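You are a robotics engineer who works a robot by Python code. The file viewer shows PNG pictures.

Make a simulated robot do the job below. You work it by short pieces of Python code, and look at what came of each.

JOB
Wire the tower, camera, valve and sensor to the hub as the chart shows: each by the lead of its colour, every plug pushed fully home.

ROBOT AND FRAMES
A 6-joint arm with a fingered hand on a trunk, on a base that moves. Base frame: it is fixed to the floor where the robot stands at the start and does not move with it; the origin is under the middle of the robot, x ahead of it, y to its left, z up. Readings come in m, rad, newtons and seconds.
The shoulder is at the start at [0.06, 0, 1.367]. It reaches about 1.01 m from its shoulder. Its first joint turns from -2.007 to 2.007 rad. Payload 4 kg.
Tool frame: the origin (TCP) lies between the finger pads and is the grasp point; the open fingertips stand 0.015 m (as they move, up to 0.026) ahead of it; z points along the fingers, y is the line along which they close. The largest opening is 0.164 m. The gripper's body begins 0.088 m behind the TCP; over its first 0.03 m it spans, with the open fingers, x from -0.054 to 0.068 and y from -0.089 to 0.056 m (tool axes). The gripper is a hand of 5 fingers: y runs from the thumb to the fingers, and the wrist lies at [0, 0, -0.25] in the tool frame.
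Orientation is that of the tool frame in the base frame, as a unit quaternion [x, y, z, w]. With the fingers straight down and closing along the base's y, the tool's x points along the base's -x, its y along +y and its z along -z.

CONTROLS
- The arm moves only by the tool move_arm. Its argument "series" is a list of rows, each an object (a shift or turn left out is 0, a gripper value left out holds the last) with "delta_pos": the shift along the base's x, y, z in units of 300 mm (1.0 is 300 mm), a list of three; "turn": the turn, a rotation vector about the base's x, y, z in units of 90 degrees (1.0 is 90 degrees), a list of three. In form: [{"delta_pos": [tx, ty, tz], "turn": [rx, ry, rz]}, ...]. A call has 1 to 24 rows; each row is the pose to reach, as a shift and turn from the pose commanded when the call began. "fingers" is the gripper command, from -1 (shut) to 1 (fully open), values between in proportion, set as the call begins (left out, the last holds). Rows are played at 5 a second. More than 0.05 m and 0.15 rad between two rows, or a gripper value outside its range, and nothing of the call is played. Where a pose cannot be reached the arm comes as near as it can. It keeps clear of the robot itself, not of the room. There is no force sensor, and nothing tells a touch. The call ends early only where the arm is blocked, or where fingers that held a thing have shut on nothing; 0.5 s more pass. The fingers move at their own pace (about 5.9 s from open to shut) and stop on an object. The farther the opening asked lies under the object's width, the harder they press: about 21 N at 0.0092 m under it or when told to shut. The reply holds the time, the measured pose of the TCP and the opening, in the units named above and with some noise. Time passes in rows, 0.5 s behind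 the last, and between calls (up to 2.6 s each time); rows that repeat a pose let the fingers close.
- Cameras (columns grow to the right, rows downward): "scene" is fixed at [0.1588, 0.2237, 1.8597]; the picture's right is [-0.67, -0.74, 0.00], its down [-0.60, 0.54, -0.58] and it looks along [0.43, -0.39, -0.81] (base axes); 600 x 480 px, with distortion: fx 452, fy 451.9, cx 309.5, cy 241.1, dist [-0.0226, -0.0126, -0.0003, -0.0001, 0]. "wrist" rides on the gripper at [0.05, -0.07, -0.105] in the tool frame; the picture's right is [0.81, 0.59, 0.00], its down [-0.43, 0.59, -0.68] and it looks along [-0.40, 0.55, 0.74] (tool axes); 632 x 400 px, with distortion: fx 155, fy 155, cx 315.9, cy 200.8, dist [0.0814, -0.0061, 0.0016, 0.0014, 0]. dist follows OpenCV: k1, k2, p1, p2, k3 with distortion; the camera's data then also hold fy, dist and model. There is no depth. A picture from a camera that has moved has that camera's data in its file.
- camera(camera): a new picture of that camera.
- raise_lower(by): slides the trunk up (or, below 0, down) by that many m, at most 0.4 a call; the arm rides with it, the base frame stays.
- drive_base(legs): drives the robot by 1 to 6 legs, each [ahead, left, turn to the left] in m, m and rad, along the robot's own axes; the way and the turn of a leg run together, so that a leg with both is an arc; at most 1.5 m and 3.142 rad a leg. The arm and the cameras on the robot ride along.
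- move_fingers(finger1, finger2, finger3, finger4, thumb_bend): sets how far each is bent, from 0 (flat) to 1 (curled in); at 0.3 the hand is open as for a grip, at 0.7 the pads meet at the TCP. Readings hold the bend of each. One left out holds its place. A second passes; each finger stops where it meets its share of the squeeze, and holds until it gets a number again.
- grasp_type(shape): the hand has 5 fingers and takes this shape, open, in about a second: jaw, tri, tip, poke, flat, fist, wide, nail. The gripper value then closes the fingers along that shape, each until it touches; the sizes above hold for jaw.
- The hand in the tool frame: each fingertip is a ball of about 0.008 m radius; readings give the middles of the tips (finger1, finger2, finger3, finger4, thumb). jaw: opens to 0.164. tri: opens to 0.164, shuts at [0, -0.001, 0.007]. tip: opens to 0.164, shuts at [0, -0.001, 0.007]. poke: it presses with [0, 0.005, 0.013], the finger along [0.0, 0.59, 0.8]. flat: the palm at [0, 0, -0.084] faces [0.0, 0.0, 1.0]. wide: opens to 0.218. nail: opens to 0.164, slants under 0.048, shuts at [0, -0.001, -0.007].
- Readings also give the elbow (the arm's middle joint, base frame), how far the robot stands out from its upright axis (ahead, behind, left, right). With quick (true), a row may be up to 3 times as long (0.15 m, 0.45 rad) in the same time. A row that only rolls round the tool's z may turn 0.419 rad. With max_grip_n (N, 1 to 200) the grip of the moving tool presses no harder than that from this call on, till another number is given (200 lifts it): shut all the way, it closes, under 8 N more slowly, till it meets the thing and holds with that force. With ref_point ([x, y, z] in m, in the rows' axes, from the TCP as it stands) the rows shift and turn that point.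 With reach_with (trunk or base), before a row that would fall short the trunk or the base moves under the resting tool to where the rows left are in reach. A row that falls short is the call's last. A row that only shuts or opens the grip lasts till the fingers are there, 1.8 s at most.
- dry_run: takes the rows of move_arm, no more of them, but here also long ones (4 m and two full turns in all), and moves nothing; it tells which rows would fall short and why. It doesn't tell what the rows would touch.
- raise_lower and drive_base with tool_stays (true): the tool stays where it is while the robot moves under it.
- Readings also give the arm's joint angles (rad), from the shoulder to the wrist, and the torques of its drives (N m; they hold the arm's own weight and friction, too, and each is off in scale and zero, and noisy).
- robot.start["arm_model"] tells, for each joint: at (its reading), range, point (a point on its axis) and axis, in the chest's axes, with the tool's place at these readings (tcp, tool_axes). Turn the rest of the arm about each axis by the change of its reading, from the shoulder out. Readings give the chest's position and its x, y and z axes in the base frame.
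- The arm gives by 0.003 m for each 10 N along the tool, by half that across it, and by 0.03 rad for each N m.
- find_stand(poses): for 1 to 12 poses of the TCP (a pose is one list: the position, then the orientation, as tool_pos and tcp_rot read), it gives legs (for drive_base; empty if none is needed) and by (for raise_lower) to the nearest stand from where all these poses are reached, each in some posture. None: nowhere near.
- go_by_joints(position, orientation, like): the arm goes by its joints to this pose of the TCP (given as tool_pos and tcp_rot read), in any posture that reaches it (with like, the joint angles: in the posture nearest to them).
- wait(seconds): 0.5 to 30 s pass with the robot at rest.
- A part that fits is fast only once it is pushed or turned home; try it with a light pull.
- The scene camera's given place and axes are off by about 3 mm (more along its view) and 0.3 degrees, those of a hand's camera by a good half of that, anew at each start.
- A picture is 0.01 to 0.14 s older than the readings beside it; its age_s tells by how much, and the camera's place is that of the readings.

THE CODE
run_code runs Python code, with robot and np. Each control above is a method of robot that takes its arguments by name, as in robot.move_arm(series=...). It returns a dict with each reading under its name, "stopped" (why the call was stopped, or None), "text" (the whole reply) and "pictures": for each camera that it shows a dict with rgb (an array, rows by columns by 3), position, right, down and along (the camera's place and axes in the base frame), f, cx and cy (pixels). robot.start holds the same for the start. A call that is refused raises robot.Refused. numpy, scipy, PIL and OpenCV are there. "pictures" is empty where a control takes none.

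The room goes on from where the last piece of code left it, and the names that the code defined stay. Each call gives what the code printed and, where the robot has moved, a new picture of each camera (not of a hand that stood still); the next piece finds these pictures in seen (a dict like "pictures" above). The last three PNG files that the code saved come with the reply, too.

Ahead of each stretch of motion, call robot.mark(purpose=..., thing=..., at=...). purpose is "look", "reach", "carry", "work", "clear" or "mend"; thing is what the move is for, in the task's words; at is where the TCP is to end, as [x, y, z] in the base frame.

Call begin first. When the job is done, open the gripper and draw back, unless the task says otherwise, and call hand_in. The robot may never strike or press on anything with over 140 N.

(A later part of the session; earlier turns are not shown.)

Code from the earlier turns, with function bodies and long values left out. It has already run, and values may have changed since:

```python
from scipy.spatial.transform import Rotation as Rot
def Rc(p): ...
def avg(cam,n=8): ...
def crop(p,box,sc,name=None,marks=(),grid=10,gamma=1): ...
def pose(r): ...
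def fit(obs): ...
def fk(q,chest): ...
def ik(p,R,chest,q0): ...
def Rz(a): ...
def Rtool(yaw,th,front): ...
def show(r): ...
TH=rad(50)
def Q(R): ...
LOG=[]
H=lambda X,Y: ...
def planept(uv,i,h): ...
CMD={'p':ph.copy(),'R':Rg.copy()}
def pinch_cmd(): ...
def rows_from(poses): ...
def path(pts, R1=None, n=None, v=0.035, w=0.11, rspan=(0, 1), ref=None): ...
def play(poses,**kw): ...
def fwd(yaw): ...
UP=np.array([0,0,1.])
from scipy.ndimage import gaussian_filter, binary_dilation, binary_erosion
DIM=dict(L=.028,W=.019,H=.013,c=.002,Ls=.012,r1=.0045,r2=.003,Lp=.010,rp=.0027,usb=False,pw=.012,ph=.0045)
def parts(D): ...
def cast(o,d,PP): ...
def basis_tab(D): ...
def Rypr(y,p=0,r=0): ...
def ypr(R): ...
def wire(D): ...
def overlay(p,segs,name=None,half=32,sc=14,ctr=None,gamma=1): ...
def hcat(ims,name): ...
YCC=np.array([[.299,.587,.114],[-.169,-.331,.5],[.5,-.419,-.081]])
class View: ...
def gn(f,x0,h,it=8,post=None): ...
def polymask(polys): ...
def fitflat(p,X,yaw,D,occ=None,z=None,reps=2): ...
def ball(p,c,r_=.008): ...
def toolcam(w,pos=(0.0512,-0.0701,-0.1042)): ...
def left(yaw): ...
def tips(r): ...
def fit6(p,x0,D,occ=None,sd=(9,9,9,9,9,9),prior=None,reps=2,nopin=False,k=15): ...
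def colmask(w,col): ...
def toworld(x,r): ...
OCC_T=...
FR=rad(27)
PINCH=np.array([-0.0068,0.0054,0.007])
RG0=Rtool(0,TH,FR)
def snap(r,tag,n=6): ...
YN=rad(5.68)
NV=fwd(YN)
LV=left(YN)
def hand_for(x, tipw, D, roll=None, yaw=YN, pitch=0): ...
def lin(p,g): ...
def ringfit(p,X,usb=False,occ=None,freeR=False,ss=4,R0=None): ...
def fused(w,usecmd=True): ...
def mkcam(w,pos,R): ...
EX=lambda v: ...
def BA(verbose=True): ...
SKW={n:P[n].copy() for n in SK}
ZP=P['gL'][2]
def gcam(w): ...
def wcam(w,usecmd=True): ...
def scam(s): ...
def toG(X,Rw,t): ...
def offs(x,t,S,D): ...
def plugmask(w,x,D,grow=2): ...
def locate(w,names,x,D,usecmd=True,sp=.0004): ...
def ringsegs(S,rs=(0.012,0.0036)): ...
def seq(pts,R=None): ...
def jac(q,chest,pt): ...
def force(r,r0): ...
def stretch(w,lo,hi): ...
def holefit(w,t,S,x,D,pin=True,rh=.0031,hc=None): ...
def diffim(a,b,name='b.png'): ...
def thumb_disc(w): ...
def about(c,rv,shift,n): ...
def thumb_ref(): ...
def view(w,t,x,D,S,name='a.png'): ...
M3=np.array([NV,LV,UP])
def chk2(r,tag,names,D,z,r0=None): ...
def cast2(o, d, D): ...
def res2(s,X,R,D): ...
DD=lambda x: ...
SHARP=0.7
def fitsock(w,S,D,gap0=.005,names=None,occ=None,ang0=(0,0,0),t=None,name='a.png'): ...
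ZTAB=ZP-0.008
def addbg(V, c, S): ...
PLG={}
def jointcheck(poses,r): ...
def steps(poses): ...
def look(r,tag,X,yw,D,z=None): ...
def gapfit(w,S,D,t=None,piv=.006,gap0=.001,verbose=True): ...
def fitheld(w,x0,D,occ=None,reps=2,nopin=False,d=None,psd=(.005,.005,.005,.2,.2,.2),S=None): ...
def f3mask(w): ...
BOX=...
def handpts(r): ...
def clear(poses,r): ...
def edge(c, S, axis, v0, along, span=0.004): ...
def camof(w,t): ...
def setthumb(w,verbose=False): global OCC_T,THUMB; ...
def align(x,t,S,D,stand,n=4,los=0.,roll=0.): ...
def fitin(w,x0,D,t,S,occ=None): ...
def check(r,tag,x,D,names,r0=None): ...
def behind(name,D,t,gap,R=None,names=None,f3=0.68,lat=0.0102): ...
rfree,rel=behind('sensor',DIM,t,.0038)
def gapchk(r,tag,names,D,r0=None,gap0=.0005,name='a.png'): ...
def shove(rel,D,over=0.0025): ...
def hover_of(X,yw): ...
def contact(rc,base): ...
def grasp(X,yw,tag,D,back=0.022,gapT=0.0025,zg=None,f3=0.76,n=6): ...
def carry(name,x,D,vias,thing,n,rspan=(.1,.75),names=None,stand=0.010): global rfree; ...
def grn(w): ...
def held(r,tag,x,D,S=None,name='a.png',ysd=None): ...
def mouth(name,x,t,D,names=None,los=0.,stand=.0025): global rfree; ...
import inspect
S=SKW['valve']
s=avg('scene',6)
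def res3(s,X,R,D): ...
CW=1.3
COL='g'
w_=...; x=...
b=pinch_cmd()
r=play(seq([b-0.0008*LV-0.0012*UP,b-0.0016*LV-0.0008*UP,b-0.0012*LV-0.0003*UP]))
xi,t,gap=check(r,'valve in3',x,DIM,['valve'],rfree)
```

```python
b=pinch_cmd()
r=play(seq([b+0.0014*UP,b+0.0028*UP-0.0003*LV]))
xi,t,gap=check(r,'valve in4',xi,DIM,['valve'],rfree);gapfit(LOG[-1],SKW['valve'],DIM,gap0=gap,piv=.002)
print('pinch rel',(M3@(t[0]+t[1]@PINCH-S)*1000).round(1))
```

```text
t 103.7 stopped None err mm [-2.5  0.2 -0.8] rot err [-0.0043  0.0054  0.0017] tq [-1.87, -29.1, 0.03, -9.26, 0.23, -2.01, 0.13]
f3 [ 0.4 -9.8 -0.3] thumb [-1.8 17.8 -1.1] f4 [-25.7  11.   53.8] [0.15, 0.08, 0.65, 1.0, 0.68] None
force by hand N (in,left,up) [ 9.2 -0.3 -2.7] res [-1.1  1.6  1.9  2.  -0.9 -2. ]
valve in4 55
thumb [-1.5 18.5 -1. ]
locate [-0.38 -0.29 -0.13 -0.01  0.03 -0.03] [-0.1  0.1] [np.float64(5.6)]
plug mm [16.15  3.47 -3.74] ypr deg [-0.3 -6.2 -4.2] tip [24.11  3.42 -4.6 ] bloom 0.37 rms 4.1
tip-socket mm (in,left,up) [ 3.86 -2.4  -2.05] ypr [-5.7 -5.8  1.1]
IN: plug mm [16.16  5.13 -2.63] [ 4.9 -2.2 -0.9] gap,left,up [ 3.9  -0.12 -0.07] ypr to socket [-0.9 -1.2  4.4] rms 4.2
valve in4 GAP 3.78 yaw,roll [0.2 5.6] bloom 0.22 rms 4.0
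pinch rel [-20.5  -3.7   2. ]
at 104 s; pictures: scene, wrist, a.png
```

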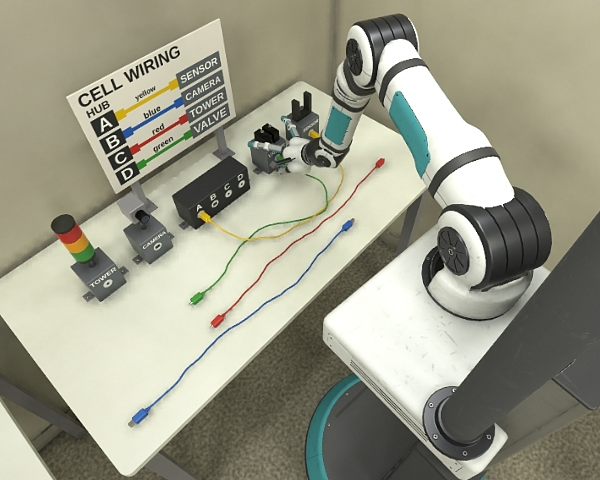

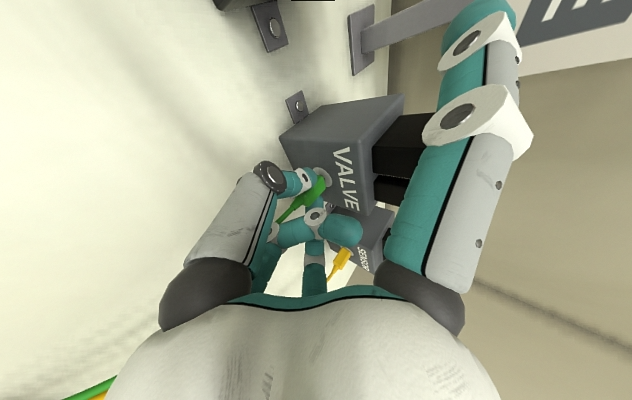

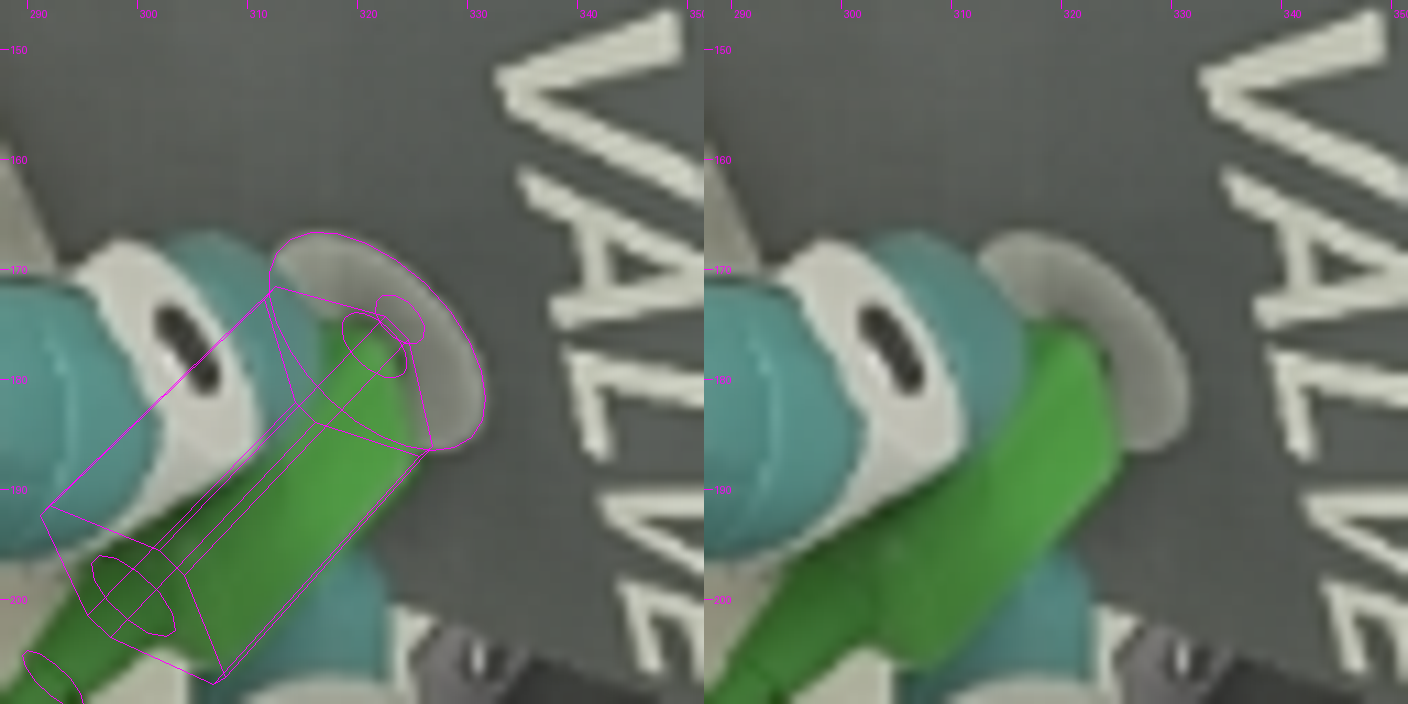

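```python
robot.mark(purpose='work',thing='press the green plug home in the valve',at=(CMD['p']-0.018*NV).tolist())
rfree,rel=behind('valve',DIM,t,gap)
if abs(rel[1]-.0102)<.003 and abs(rel[2])<.003:
    r=shove(rel,DIM,over=0.007); z,t=gapchk(r,'valve home',['valve'],DIM,rfree,name='b.png')
```

```text
f3 [ -0.8 -17.2  -0.9] thumb [-2.6 19.8 -0.1] f4 [-25.7  11.   53.8] [0.15, 0.08, 0.61, 1.0, 0.66] None
from [-15.7963  13.6549   3.9866]
t 106.4 stopped None err mm [-1.7 -0.2 -1.3] rot err [-0.0023  0.0032  0.0031] tq [-0.45, -25.01, 0.14, -5.32, 0.11, -0.95, 0.08]
f3 [ 1.4 -7.2  0.3] thumb [-0.3 16.7 -1.8] f4 [-25.7  11.   53.8] [0.15, 0.08, 0.65, 1.0, 0.69] None
107.3
valve behind 56
thumb [-0.8 17.5 -1. ]
locate [-0.35 -0.46 -0.09 -0.03  0.06 -0.18] [-0.1  0.4] [np.float64(7.3)]
valve behind GAP 5.09 yaw,roll [2.8 5. ] bloom 0.12 rms 3.4
thumb rel [-44.7   9.9  -0.2] f3 rel [-45.1 -14.9  -1.3]
t 108.5 stopped None err mm [-10.1   0.4  -2.1] rot err [-0.0019  0.0117 -0.0017] tq [-5.05, -31.0, 0.09, -15.16, 0.63, -3.4, 0.05]
f3 [-0.3 -3.2  0.2] thumb [-1.5 17.6 -1.3] f4 [-25.7  11.   53.8] [0.15, 0.08, 0.68, 1.0, 0.69] None
force by hand N (in,left,up) [25.7 -2.5 -9. ] res [ 0.5  1.5  0.3  0.1 -0.6 -1.2]
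valve home 57
thumb [-0.8 17.9 -1.2]
locate [ 0.14 -0.66  0.68 -0.01 -0.1  -0.1 ] [0.2 0.2] [np.float64(5.6)]
valve home GAP 0.38 yaw,roll [-1.1  5. ] bloom 0.03 rms 3.7
thumb rel [-33.   11.4  -0.3] f3 rel [-34.8  -9.7  -0.9]
at 109 s; pictures: scene, wrist, a.png, b.png
```

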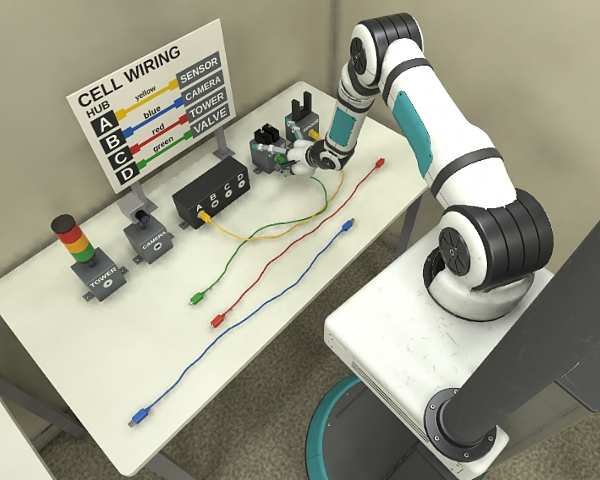

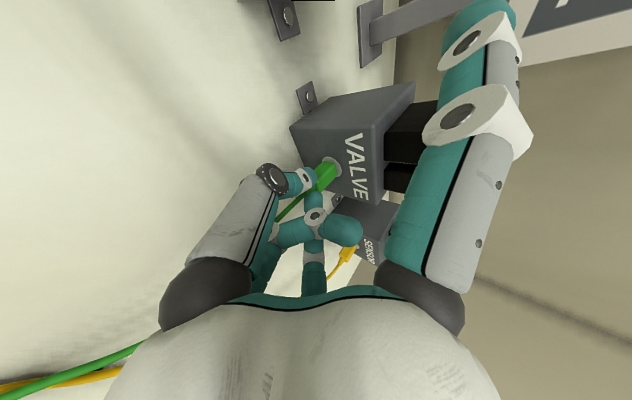

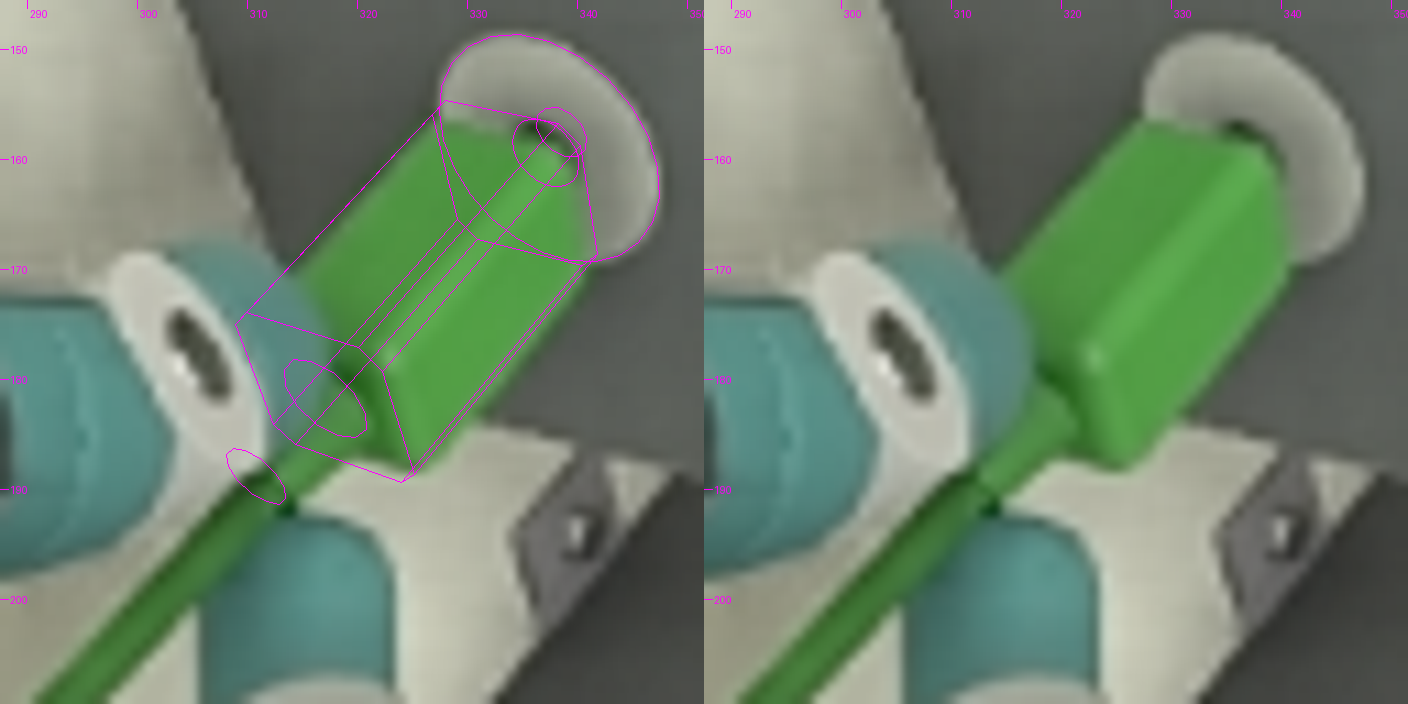

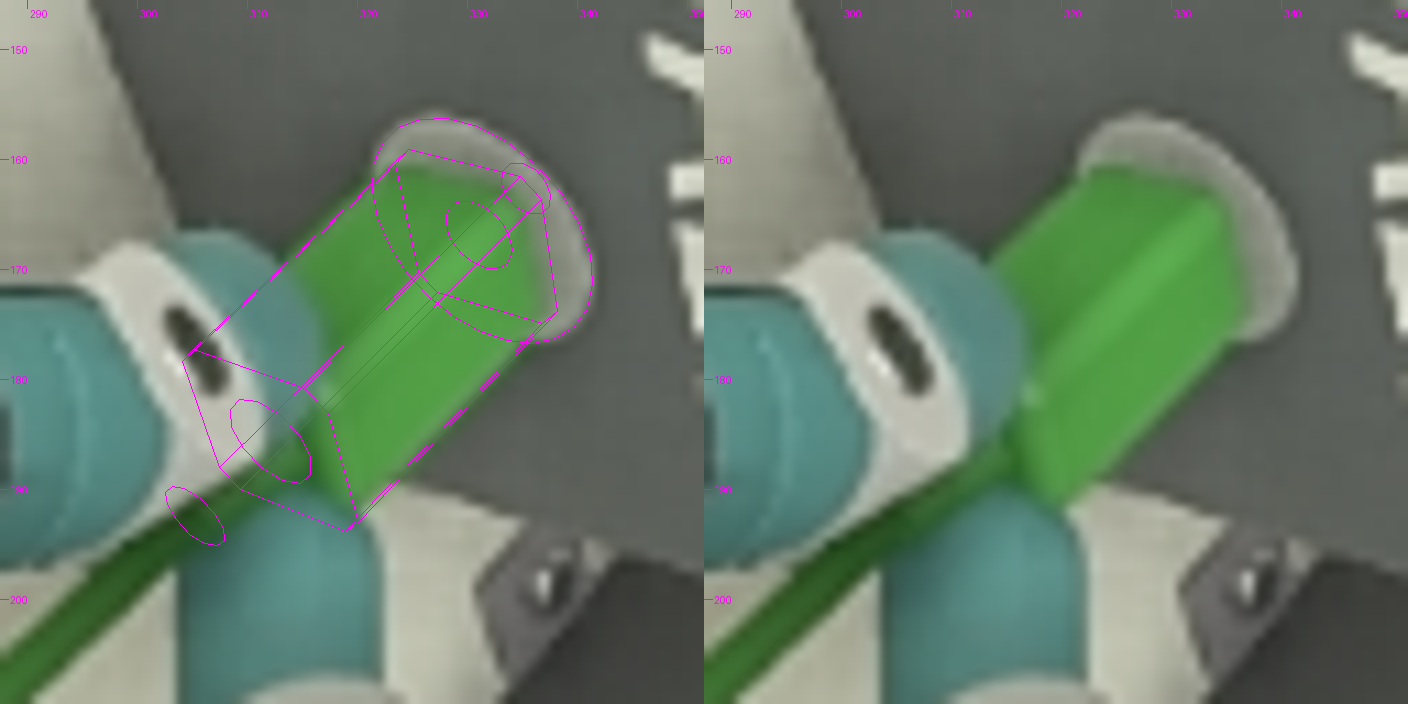

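```python
def seatfit(w,name,D,col,gap0=.0005,show=None,free=(.02,.02)):
    # joint fit of plug (gap,yaw,pitch,roll) with the hand pose tied hard to the ring
    global COL
    COL=col;S=SKW[name];setthumb(w);t=locate(w,[name],toG(S-gap0*NV,Rypr(YN),w.get('t') or fused(w,False)),D,False,.003)
    c=camof(w,t)
    def world(z): Rw=Rypr(YN+z[1],z[4],z[2]);return S+.004*NV-Rw[:,0]*(z[0]+.004),Rw
    z=np.r_[gap0,0,0,0,0];Dz=lambda z:{**D,'W':D['W']+2*z[3],'H':D['H']+2*z[3]}
    for rep in range(2):
        V=View(c,*world(z),D,OCC_T,nopin=True,ss=4,grow=2);addbg(V,c,S)
        z,e,sd=gn(lambda z:np.r_[V.res(*world(z),Dz(z)),z[2]*100,z[1]*15/free[0],z[4]*15/free[1]],z,[2.5e-4,.01,.02,2e-4,.01],post=V.reweight)
    print(w['tag'],name,'SEAT gap',round(z[0]*1000,2),'yaw,roll,pitch',np.degrees(z[[1,2,4]]).round(1),'bloom',round(z[3]*1000,2),'rms',round(e,1));return z
import io,contextlib
def quiet(f,*a,**k):
    o=io.StringIO()
    with contextlib.redirect_stdout(o): v=f(*a,**k)
    print(o.getvalue().strip().split('\n')[-1]);return v
for i,n_,c_ in((27,'A','y'),(28,'A','y'),(29,'A','y'),(30,'A','y'),(31,'A','y'),(40,'sensor','y'),(41,'sensor','y'),(42,'sensor','y'),(57,'valve','g')): quiet(seatfit,LOG[i],n_,DIM,c_)
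hcat([crop(LOG[i],(304,150,348,194),11,gamma=.8) for i in (29,41,57)],'a.png')
```

```text
A shoulder1 A SEAT gap 0.65 yaw,roll,pitch [-0.5  7.1 -1. ] bloom 0.21 rms 5.2
A shoulder2 A SEAT gap 0.24 yaw,roll,pitch [-2.4  5.3 -0.6] bloom 0.18 rms 5.3
A shoulder3 A SEAT gap 0.28 yaw,roll,pitch [-0.8  6.3 -1.6] bloom 0.13 rms 5.3
A pull A SEAT gap 0.68 yaw,roll,pitch [-5.2  3.8 -0.4] bloom 0.19 rms 5.3
A free A SEAT gap 1.54 yaw,roll,pitch [ 1.9  7.  -0.9] bloom 0.21 rms 4.8
sensor home sensor SEAT gap 1.53 yaw,roll,pitch [-1.2  9.1 -1.5] bloom 0.1 rms 4.9
sensor home2 sensor SEAT gap 0.31 yaw,roll,pitch [-0.7  8.5 -1.6] bloom 0.09 rms 5.1
sensor free sensor SEAT gap -0.33 yaw,roll,pitch [-0.3 10.4  0. ] bloom 0.08 rms 4.4
valve home valve SEAT gap 0.25 yaw,roll,pitch [-0.5  5.   0.9] bloom 0.04 rms 3.7
at 109 s; pictures: a.png
```

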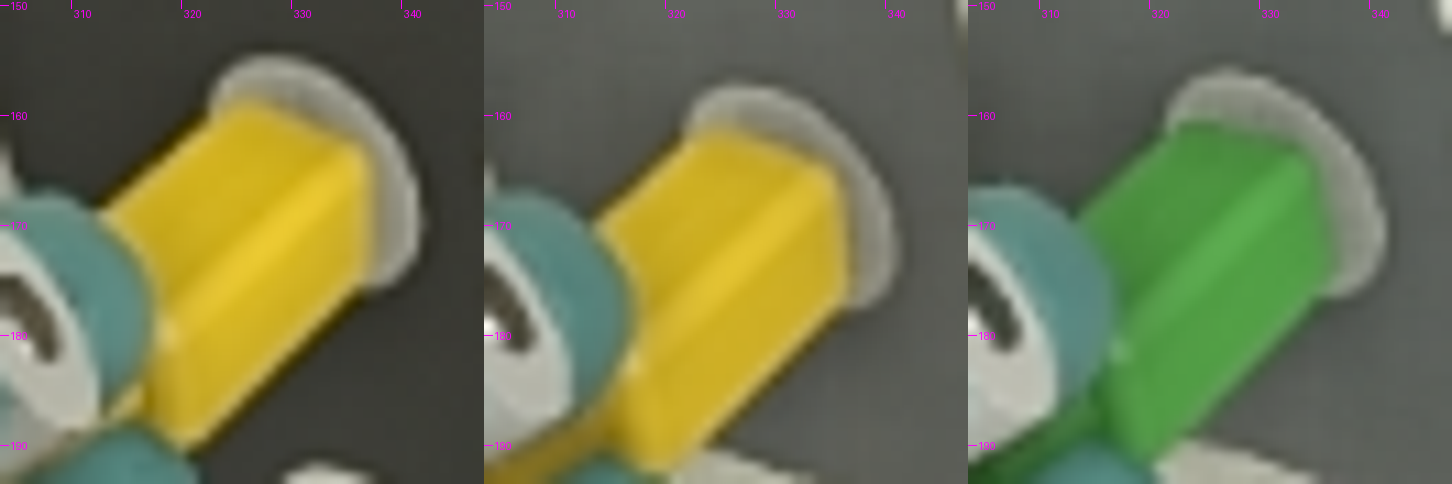

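```python
for i in range(24,32):
    w_=LOG[i];setthumb(w_);print(i,w_['tag'],w_['r']['time'],end=' ');tips(w_['r']);force(w_['r'],LOG[24]['r'])
    if 't' in w_:
        t_=w_['t'];c_=w_['cmd'];print('   thumb rel',(M3@(t_[0]+t_[1]@thumb_ref()-SKW['A'])*1000).round(1),'f3',(M3@(t_[0]+t_[1]@w_['r']['fingertips'][2]-SKW['A'])*1000).round(1),'defl',(M3@(t_[0]-c_[0])*1000).round(1))
for i in (39,40,41,42):
    w_=LOG[i];setthumb(w_);print(i,w_['tag'],w_['r']['time'],end=' ');tips(w_['r']);force(w_['r'],LOG[39]['r'])
    t_=w_['t'];c_=w_['cmd'];print('   thumb rel',(M3@(t_[0]+t_[1]@thumb_ref()-SKW['sensor'])*1000).round(1),'f3',(M3@(t_[0]+t_[1]@w_['r']['fingertips'][2]-SKW['sensor'])*1000).round(1),'defl',(M3@(t_[0]-c_[0])*1000).round(1))
setthumb(LOG[-1]);COL='g'
hcat([crop(LOG[i],(296,140,360,204),8,gamma=.8) for i in (30,31,42)],'a.png')
```

```text
thumb [-0.8 17.3 -0.8]
24 A behind 45.6 f3 [ -1.3 -26.3  -1.2] thumb [-0.9 16.4 -0.8] f4 [-25.7  11.   53.8] [0.15, 0.08, 0.57, 1.0, 0.69] None
force by hand N (in,left,up) [0. 0. 0.] res [0. 0. 0. 0. 0. 0.]
   thumb rel [-44.5  11.    1.2] f3 [-48.  -32.3   0.9] defl [-2.1 -0.1  1.1]
thumb [-0.8 17.3 -0.8]
25 A behind closed 46.9 f3 [  2.5 -11.3  -1.1] thumb [-0.9 16.4 -0.8] f4 [-25.7  11.   53.8] [0.15, 0.08, 0.64, 1.0, 0.69] None
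force by hand N (in,left,up) [ 1.  -0.  -0.9] res [ 0.7 -0.3  0.2 -0.4  0.   0.5]
   thumb rel [-44.5  11.2   1.3] f3 [-43.2 -17.5   1.1] defl [-2.1  0.1  1.2]
thumb [-0.8 17.4 -0.8]
26 A behind closed2 47.4 f3 [ 0.9 -3.7  0.5] thumb [-0.9 16.4 -0.8] f4 [-25.7  11.   53.8] [0.15, 0.08, 0.68, 1.0, 0.69] None
force by hand N (in,left,up) [ 1.   0.5 -0.8] res [ 1.3 -0.4  0.4 -0.8  0.1  0.2]
thumb [-0.5 15.5  0.2]
27 A shoulder1 48.8 f3 [ 1.6 -2.6  0.2] thumb [-0.2 15.1 -0.1] f4 [-25.7  11.   53.8] [0.15, 0.08, 0.68, 1.0, 0.7] None
force by hand N (in,left,up) [13.2  0.1 -3. ] res [ 1.8  0.   0.7 -1.2 -0.1 -0.5]
   thumb rel [-36.9   9.    1.2] f3 [-36.1  -9.2   1.3] defl [-7.7 -0.3 -0.4]
thumb [-0.8 19.6 -2.3]
28 A shoulder2 49.9 f3 [-1.   0.6  0.2] thumb [-0.3 19.8 -2.8] f4 [-25.7  11.   53.8] [0.15, 0.08, 0.7, 1.0, 0.69] None
force by hand N (in,left,up) [19.2  5.2 -5.5] res [ 3.5  2.1  2.  -2.8 -1.1 -1.2]
   thumb rel [-35.5  11.6  -0.9] f3 [-37.1  -7.3   1.5] defl [-11.1  -3.   -0.1]
thumb [-0.5 16.9 -0.8]
29 A shoulder3 51.0 f3 [-0.1 -1.7  0.2] thumb [-0.4 15.6  0.2] f4 [-25.7  11.   53.8] [0.15, 0.08, 0.69, 1.0, 0.7] None
force by hand N (in,left,up) [24.3 -2.1 -4.4] res [ 3.3  1.9  2.  -2.7 -1.  -1.8]
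   thumb rel [-35.    9.    0.5] f3 [-35.9  -9.5   1.5] defl [-13.7   0.6  -2.1]
thumb [-0.9 24.1 -5.2]
30 A pull 52.1 f3 [-0.1  0.2  2.3] thumb [-1.2 23.3 -4.2] f4 [-25.7  11.   53.8] [0.15, 0.08, 0.7, 1.0, 0.69] None
force by hand N (in,left,up) [-0.5  1.5  1.1] res [-0.5 -1.2 -0.5  0.5  0.5 -0.1]
   thumb rel [-38.   15.1  -3. ] f3 [-39.   -8.8   4.6] defl [-1.5 -1.5  0.8]
thumb [-0.9 19.2 -2. ]
31 A free 53.6 f3 [ -1.1 -15.8  -0.6] thumb [-0.7 19.2 -1.8] f4 [-25.7  11.   53.8] [0.15, 0.08, 0.62, 1.0, 0.69] None
force by hand N (in,left,up) [ 0.2  0.4 -0.3] res [ 0.1 -0.2 -0.   0.   0.1  0.2]
   thumb rel [-38.7  11.7   0.2] f3 [-41.4 -23.1   1.6] defl [-1.8 -0.   0.7]
thumb [-0.5 17.3 -1. ]
39 sensor behind 74.1 f3 [ 1.2 -5.8  0.9] thumb [-0.9 17.  -1.2] f4 [-25.7  11.   53.8] [0.15, 0.08, 0.67, 1.0, 0.69] None
force by hand N (in,left,up) [0. 0. 0.] res [0. 0. 0. 0. 0. 0.]
   thumb rel [-43.3  10.1   0.1] f3 [-43.8 -13.1  -0.5] defl [-0.3  0.   0.1]
thumb [-0.7 17.1 -0.8]
40 sensor home 75.6 f3 [ 1.4 -4.3  0.4] thumb [-0.9 17.  -1.2] f4 [-25.7  11.   53.8] [0.15, 0.08, 0.67, 1.0, 0.69] None
force by hand N (in,left,up) [14.4 -1.1 -2.5] res [ 1.1  1.8  0.3  1.1 -0.7  1.1]
   thumb rel [-35.   10.2   0.7] f3 [-35.  -11.4  -0.6] defl [-7.6  0.3 -0.3]
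thumb [-1.1 18.1 -1.1]
41 sensor home2 76.3 f3 [-1.4 -5.   0.1] thumb [-1.5 17.6 -0.6] f4 [-25.7  11.   53.8] [0.15, 0.08, 0.68, 1.0, 0.68] None
force by hand N (in,left,up) [20.1 -3.3 -3.2] res [ 1.5  2.6  0.9  1.9 -1.   0.1]
   thumb rel [-32.6  11.8   1.2] f3 [-35.2 -11.2  -0.1] defl [-9.4  0.8 -0. ]
thumb [-0.8 17.4 -0.8]
42 sensor free 77.4 f3 [-0.6 -3.1  1.8] thumb [-0.3 17.8  0.1] f4 [-25.7  11.   53.8] [0.15, 0.08, 0.69, 1.0, 0.69] None
force by hand N (in,left,up) [-0.4  0.4 -0. ] res [ 0.2  0.2 -0.8 -0.4 -0.   1.9]
   thumb rel [-42.3  10.3  -0.2] f3 [-44.  -10.2   0.1] defl [ 0.7  0.2 -0.6]
thumb [-0.8 17.9 -1.2]
at 109 s; pictures: a.png
```

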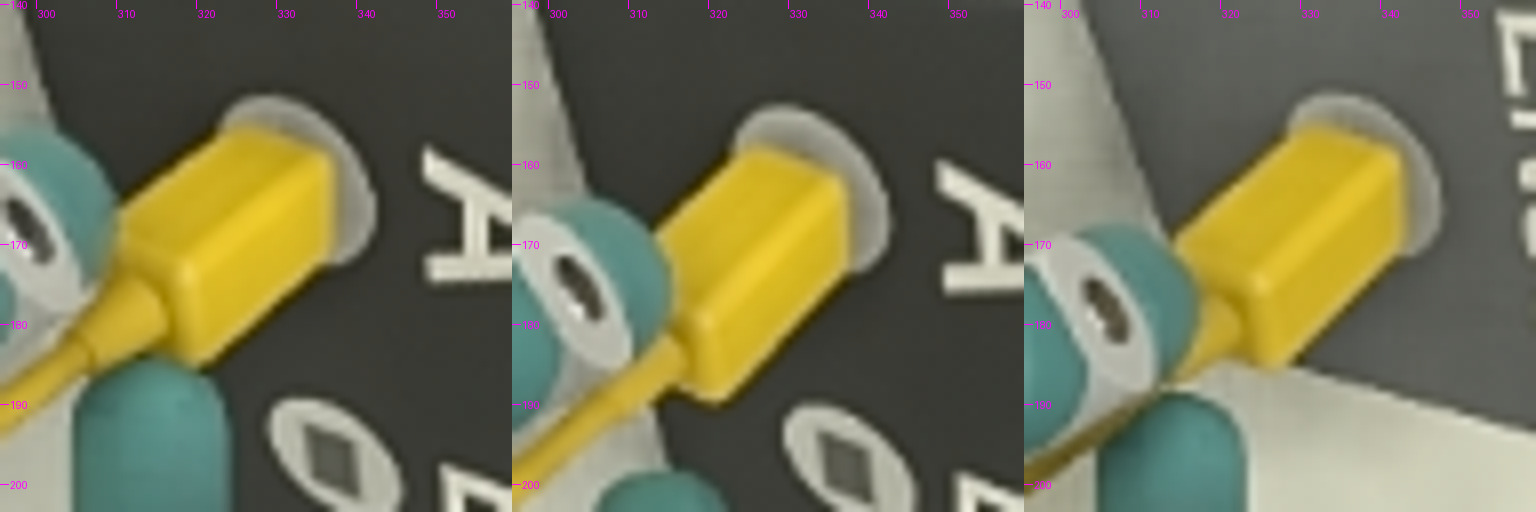

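```python
b=pinch_cmd();robot.mark(purpose='clear',thing='green plug in the valve',at=(CMD['p']-0.020*NV).tolist())
r=play(seq([b+k*(-0.020*NV-0.0012*UP) for k in(.3,.65,1)]))
z,t=gapchk(r,'valve free',['valve'],DIM,rfree);quiet(seatfit,LOG[-1],'valve',DIM,'g')
s=scam(avg('scene',8));ims=[]
for k,c_ in(('gL','g'),('rL','r'),('rR','r')):
    print(k,PLG[k])
crop(s,(110,140,400,440),4,'b.png')
```

```text
t 109.6 stopped None err mm [-0.2 -0.6  0.1] rot err [-0.0041  0.0028  0.0022] tq [0.15, -24.92, 0.21, -5.57, 0.19, -0.92, 0.12]
f3 [-1.4 -3.7  0.5] thumb [-1.5 17.6 -1.3] f4 [-25.7  11.   53.8] [0.15, 0.08, 0.68, 1.0, 0.69] None
force by hand N (in,left,up) [ 0.8 -0.3 -1. ] res [-0.8 -0.1  0.6  0.7 -0.1 -1. ]
valve free 58
thumb [-0.6 17.9 -1.4]
locate [-0.08  0.31 -0.34  0.    0.07  0.06] [-0.1 -0.1] [np.float64(3.9)]
valve free GAP -0.12 yaw,roll [0.4 5.7] bloom 0.08 rms 3.4
thumb rel [-42.4  10.4  -0.7] f3 rel [-45.4 -11.1  -0.8]
valve free valve SEAT gap 0.05 yaw,roll,pitch [ 0.   5.2 -0.3] bloom 0.06 rms 3.4
gL (array([0.7461, 0.0876, 0.8688]), np.float64(1.6546303139535263))
rL (array([0.6608, 0.084 , 0.8688]), np.float64(1.7268216411702435))
rR (array([ 0.7727, -0.6268,  0.8688]), np.float64(-1.4211533502775593))
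at 110 s; pictures: scene, wrist, a.png, b.png
```

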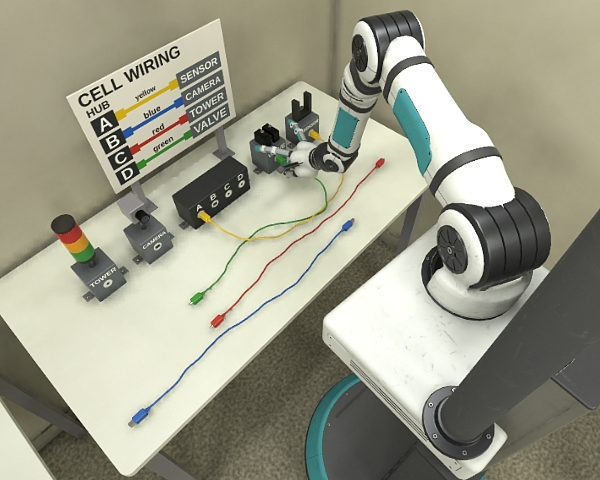

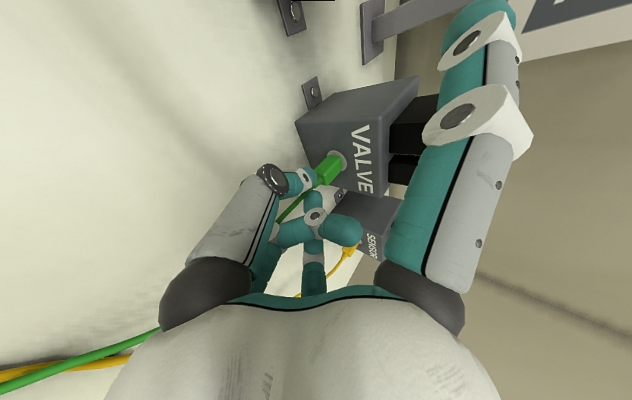

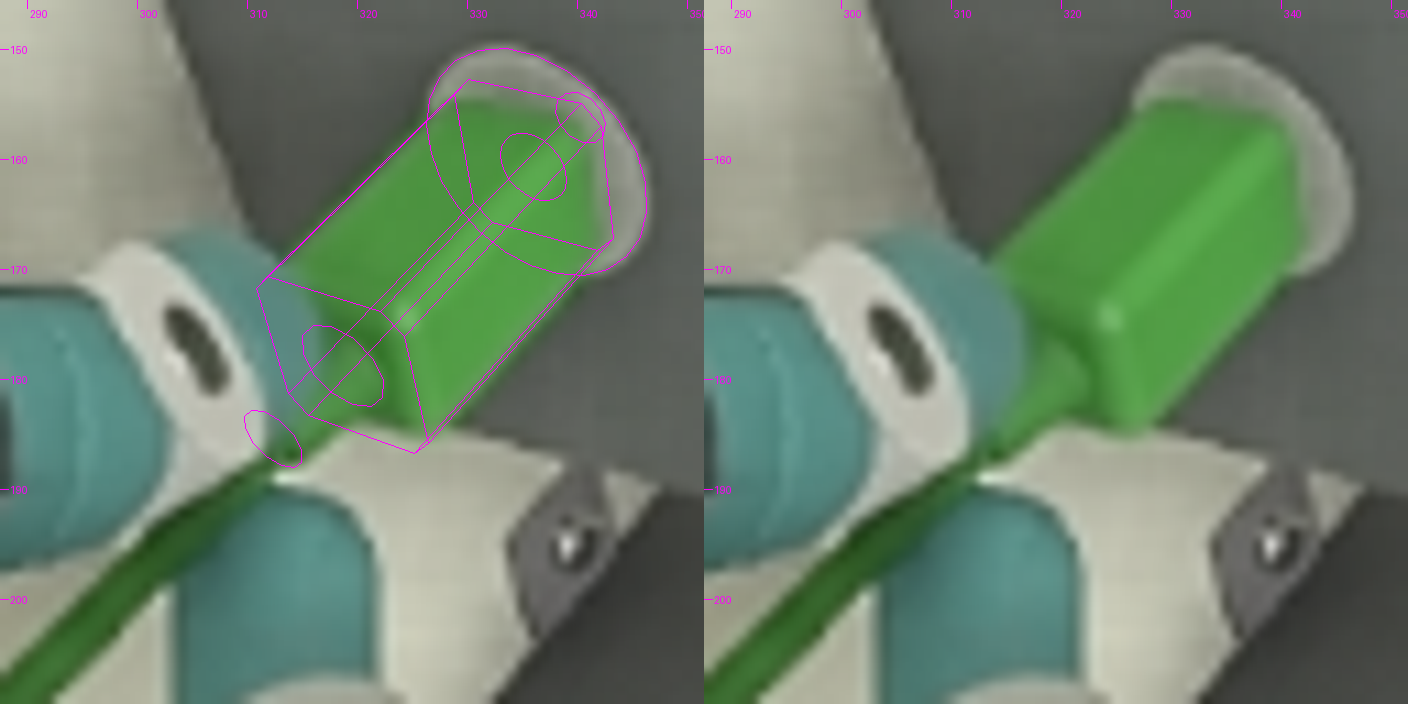

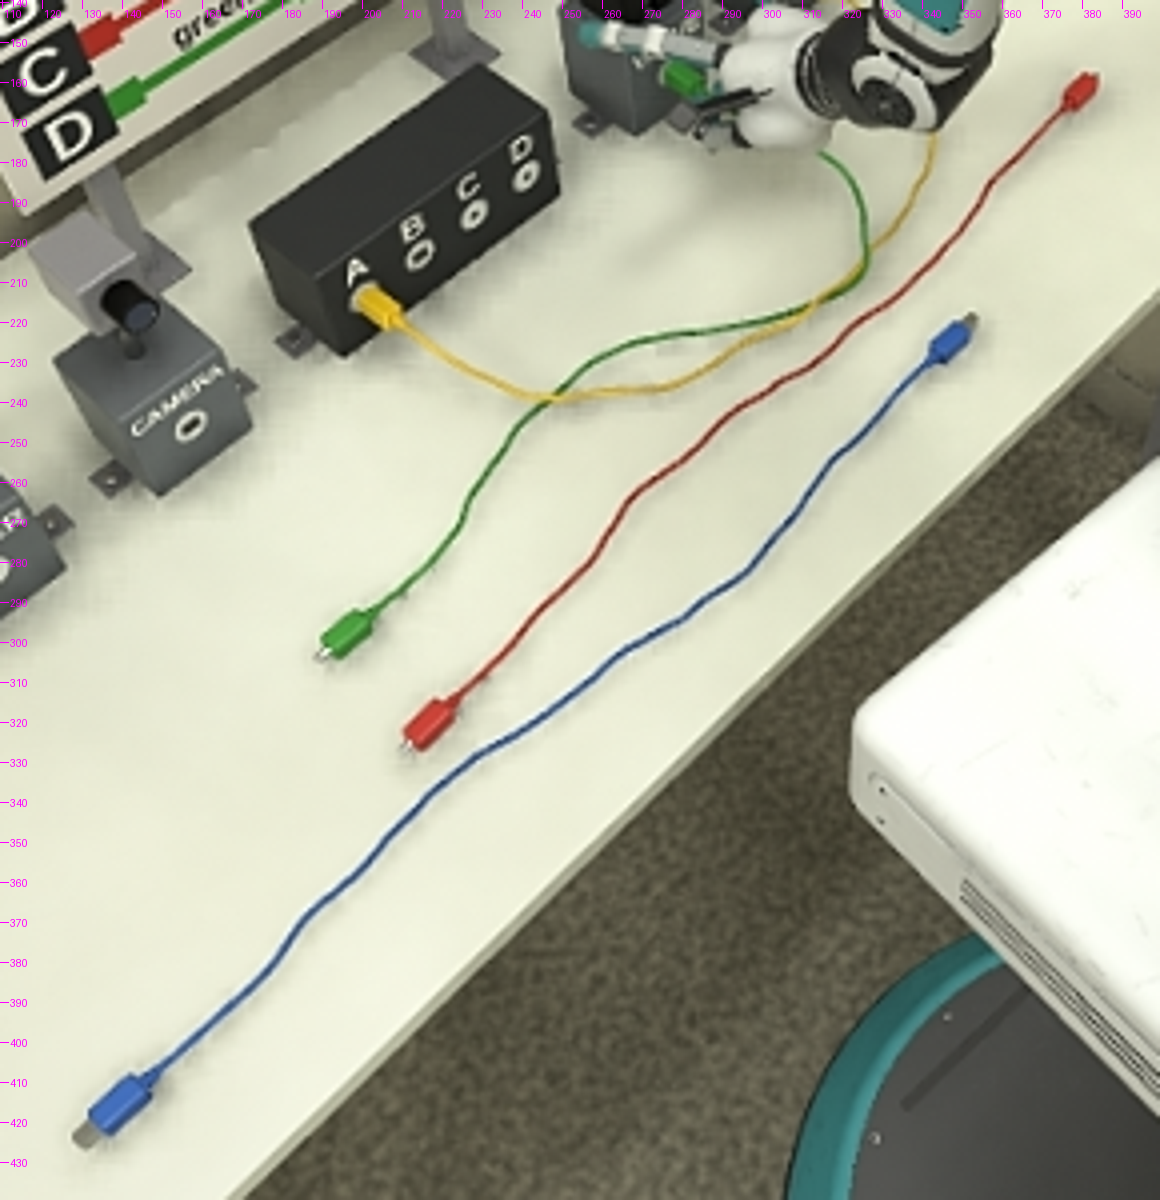

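```python
COL='g';X,yw,e=fitflat(s,PLG['gL'][0],PLG['gL'][1],DIM,None,ZP,reps=3);print(X,np.degrees(yw),e);PLG['gL']=(X,yw)
overlay(s,X+wire(DIM)@Rypr(yw).T,'a.png',half=20,sc=14)
b=pinch_cmd();h=hover_of(X,yw)
ps=path([b-0.025*NV+0.033*UP,np.array([0.85,-0.28,0.975]),np.array([0.77,-0.08,0.96]),h-0.035*fwd(yw)+0.022*UP,h],Rtool(yw,TH,FR),n=21,rspan=(.08,.95));steps(ps);jointcheck(ps,r);clear(ps,r)
print(BOX)
for n_,c,rr in handpts(r): print(n_,(RG0@(c-PINCH)*1000).round(0),rr)
```

```text
[0.7463 0.0861 0.8688] 95.22445544539774 5.192562640827908
21 rows; max step 0.033 0.11423804190048277
q min [-0.1   1.    1.62 -1.8  -0.91  1.37  0.  ] max [ 0.44  1.26  1.96 -0.62 -0.65  1.45  0.  ] step [0.05 0.05 0.06 0.11 0.03 0.02 0.  ]
clearance [(('f1', 'vtop'), 26), (('f2', 'vtop'), 30), (('f1d', 'vtop'), 33), (('f2d', 'vtop'), 36)]
[('tower', array([0.9063, 0.2162, 0.9062]), (0, 0.075), (-0.04, 0.04), (-0.05, 0.045)), ('camera', array([0.9211, 0.067 , 0.9062]), (0, 0.075), (-0.04, 0.04), (-0.05, 0.045)), ('valve', array([ 0.9647, -0.3702,  0.9062]), (0, 0.075), (-0.04, 0.04), (-0.05, 0.045)), ('sensor', array([ 0.9796, -0.5191,  0.9062]), (0, 0.075), (-0.04, 0.04), (-0.05, 0.045)), ('hub', array([ 0.943 , -0.1517,  0.9062]), (0, 0.075), (-0.104, 0.104), (-0.05, 0.045)), ('lamp', array([0.9063, 0.2162, 0.9062]), (0.008, 0.062), (-0.027, 0.027), (0.045, 0.21)), ('camhead', array([0.9211, 0.067 , 0.9062]), (0.015, 0.08), (-0.025, 0.025), (0.045, 0.14)), ('lens', array([0.9211, 0.067 , 0.9062]), (-0.004, 0.02), (-0.014, 0.014), (0.1, 0.13)), ('vtop', array([ 0.9647, -0.3702,  0.9062]), (0.008, 0.065), (-0.03, 0.03), (0.045, 0.095)), ('fork', array([ 0.9796, -0.5191,  0.9062]), (0.018, 0.05), (-0.032, 0.032), (0.045, 0.127))]
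f1 [43. 84. 68.] 0.009
f2 [ 56. -45.  92.] 0.009
f3 [-1. -4.  1.] 0.008
th [-2. 18. -1.] 0.008
cam [-79. 100.  93.] 0.018
palm [-83.   8.  75.] 0.062
f1d [17. 74. 77.] 0.012
f1p [-11.  62.  86.] 0.013
f2d [ 28. -37.  96.] 0.012
f2p [ -2. -29. 100.] 0.013
at 110 s; pictures: a.png
```

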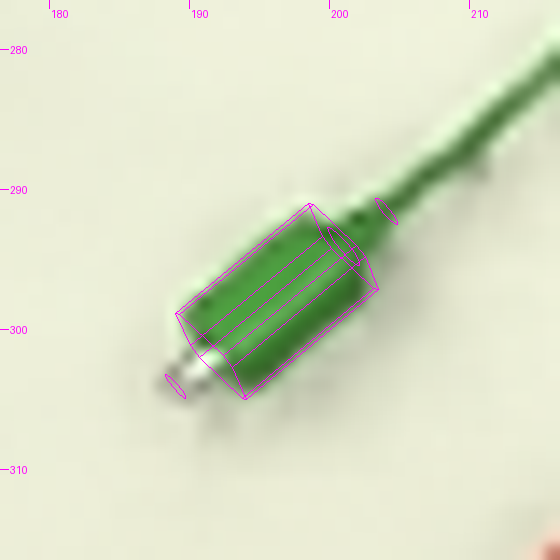

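```python
robot.mark(purpose='reach',thing='free plug of the green lead',at=ps[-1][0].tolist())
r=robot.move_fingers(finger3=0.60);tips(r)
r=play(ps);tips(r)
X,yw=look(r,'gL hover',X,yw,DIM)
```

```text
f3 [ -1.2 -18.8   0.8] thumb [-2.  16.8 -0.2] f4 [-25.7  11.   53.8] [0.15, 0.08, 0.61, 1.0, 0.68] None
t 116.0 stopped None err mm [ 0.3 -0.8  1. ] rot err [-0.0015  0.0059 -0.    ] tq [0.05, -23.73, 0.38, -3.29, 0.2, -1.05, 0.13]
f3 [ -1.2 -19.6   0.6] thumb [-2.  16.8 -0.2] f4 [-25.7  11.   53.8] [0.15, 0.08, 0.6, 1.0, 0.68] None
gL hover 59
thumb [-1.2 17.9 -0.8]
[0.7465 0.0868 0.8688] 96.05553027294344 4.598364610452545 moved [0.2 0.7 0. ]
at 116 s; pictures: scene, wrist, a.png
```

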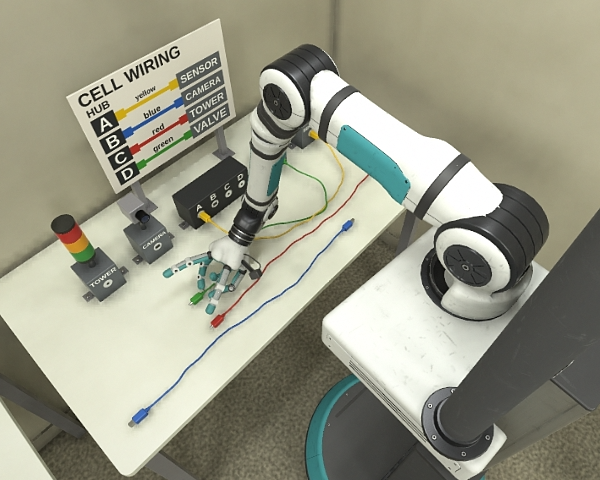

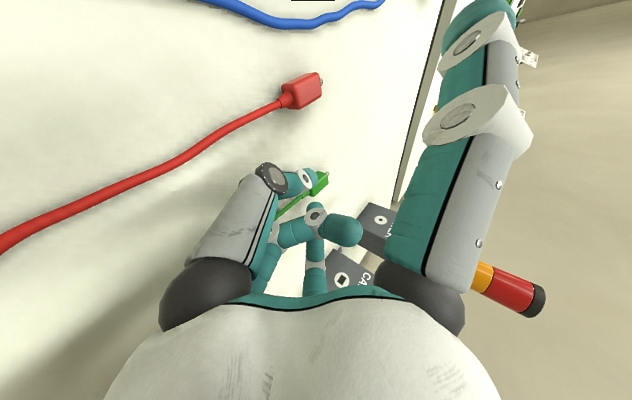

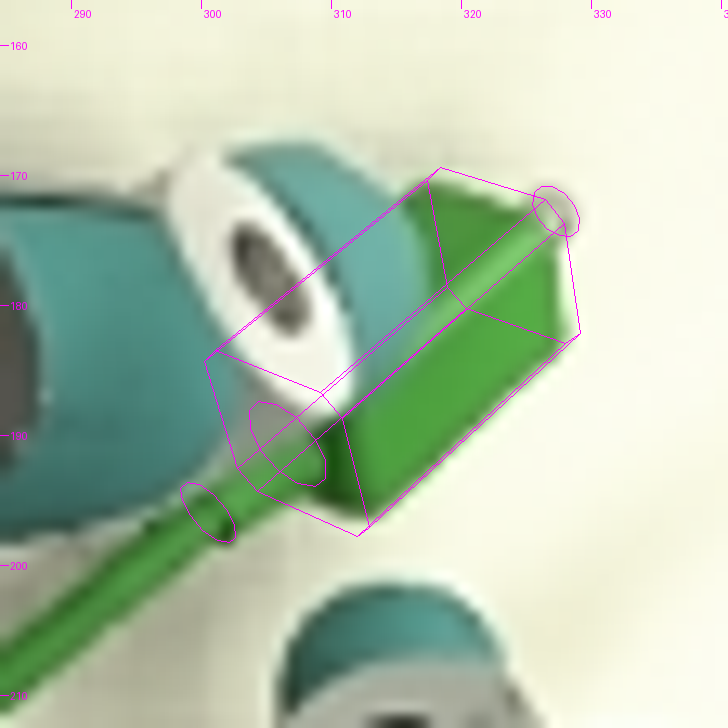

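```python
r,xa=grasp(X,yw,'gL',DIM,gapT=0.0018)
xb=held(r,'gL gripped',xa+[.001,.004,0,.1,0,0],DIM)
```

```text
t 117.6 stopped None err mm [-0.7  0.5 -0.1] rot err [ 0.0038 -0.0006 -0.001 ] tq [-0.45, -24.19, -0.49, -4.05, 0.27, -0.94, 0.09]
f3 [ -1.2 -19.6   0.6] thumb [-2.  16.8 -0.2] f4 [-25.7  11.   53.8] [0.15, 0.08, 0.6, 1.0, 0.68] None
gL down 60
thumb [-1.2 17.9 -0.8]
before [21.6  0.1 -1.4] [ 0.2 -0.2  0. ] 5.645063113750004
f3 [  2.3 -10.4   1. ] thumb [ 0.  17.9 -1.8] f4 [-25.7  11.   53.8] [0.15, 0.08, 0.64, 1.0, 0.7] None
118.8 [-0.45, -23.14, -0.09, -4.12, 0.3, -0.73, 0.08]
gL gripped 61
thumb [-0.2 17.2 -1.2]
plug mm [24.86  5.04 -2.28] ypr deg [ 6.5  0.6 -3. ] tip [32.81  5.95 -2.19] bloom 0.04 rms 4.9
at 119 s; pictures: scene, wrist, a.png
```

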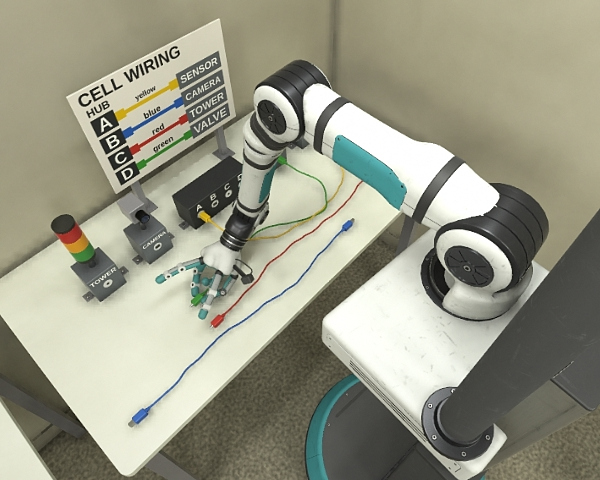

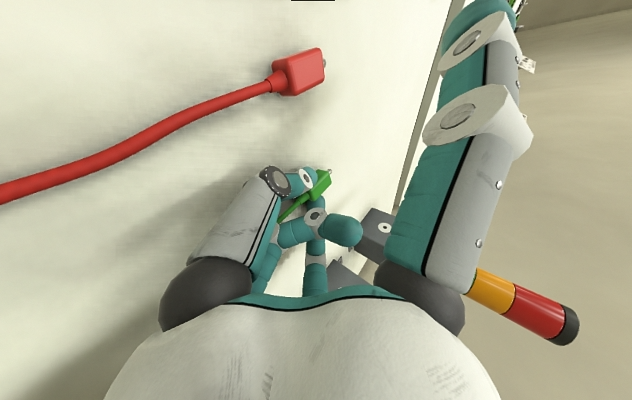

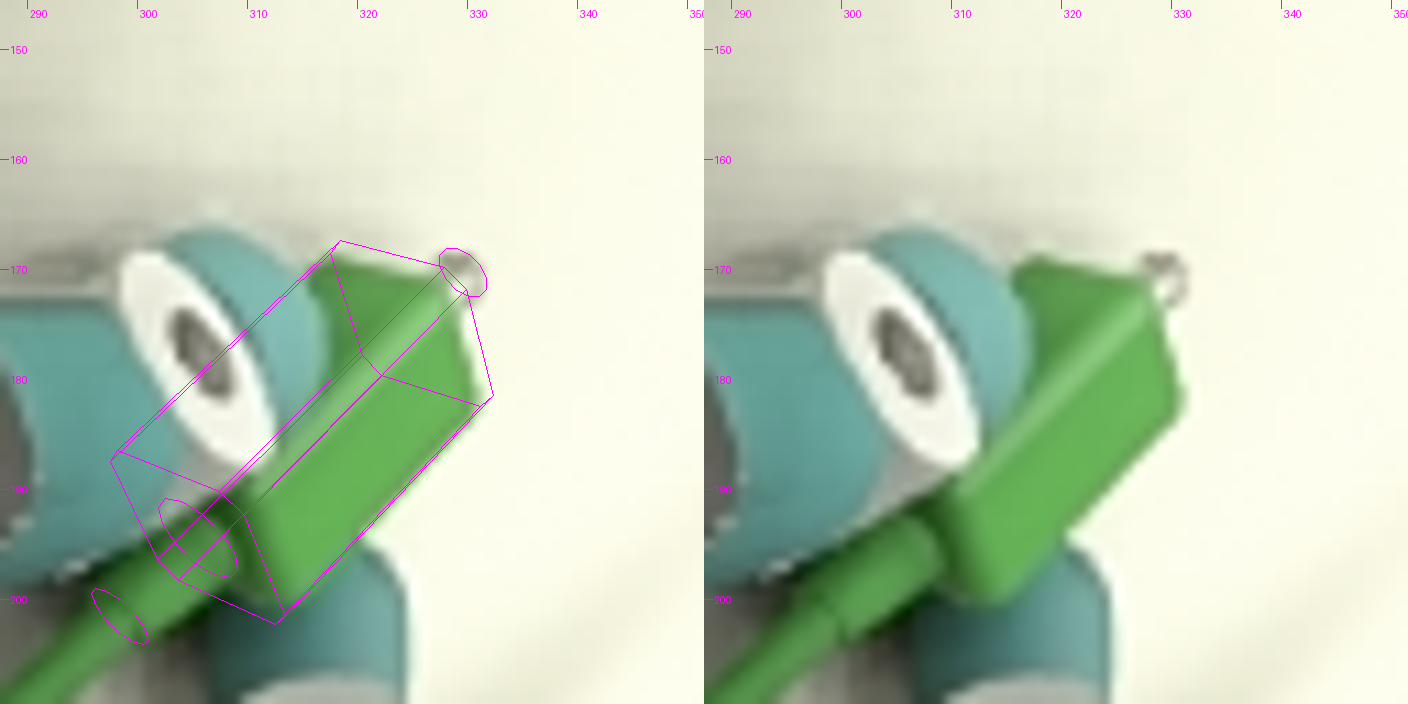

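```python
b=pinch_cmd()
r,xe,t=carry('D',xb,DIM,[b+[0.003,-0.008,0.035],np.array([0.79,-0.07,0.952]),np.array([0.845,-0.2,0.932])],'green plug to hub socket D',22,rspan=(.1,.8),names=['D','C'])
view(LOG[-1],t,xe,DIM,SKW['D'])
```

```text
22 rows; max step 0.024 0.13704179260391555
q min [-0.14  1.01  1.56 -1.81 -0.91  1.17  0.  ] max [ 0.08  1.29  2.08 -0.05 -0.67  1.49  0.  ] step [0.04 0.04 0.08 0.15 0.03 0.04 0.  ]
clearance [(('th', 'hub'), 11), (('f3', 'hub'), 12), (('f1', 'hub'), 20), (('f1d', 'hub'), 25)]
clearance [(('f1', 'hub'), 20), (('f1d', 'hub'), 29), (('th', 'hub'), 33), (('f3', 'hub'), 34)]
t 123.6 stopped None err mm [0.9 0.1 0.7] rot err [-0.0028  0.0048  0.0012] tq [-0.22, -24.54, -0.01, -3.87, 0.19, -1.06, 0.03]
f3 [  2.  -11.6   0.3] thumb [-1.8 16.5 -0.4] f4 [-25.7  11.   53.8] [0.15, 0.08, 0.64, 1.0, 0.69] None
D pre 62
thumb [-1.  17.4 -0.7]
plug mm [24.13  5.36 -3.56] ypr deg [ 6.5 -4.6  3.8] tip [32.06  6.26 -4.21] bloom 0.3 rms 4.6
locate [-0.32 -0.46  0.11 -0.09 -0.02 -0.18] [ 0.1  0.6 -0.1 -0.1] [np.float64(8.2), np.float64(8.0)]
tip-socket mm (in,left,up) [-11.13   0.3   -2.1 ] ypr [ 0.4 -5.6  6.7]
bottom (-42.8, 46.1) R 0.01205087372986075
at 124 s; pictures: scene, wrist, a.png
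```

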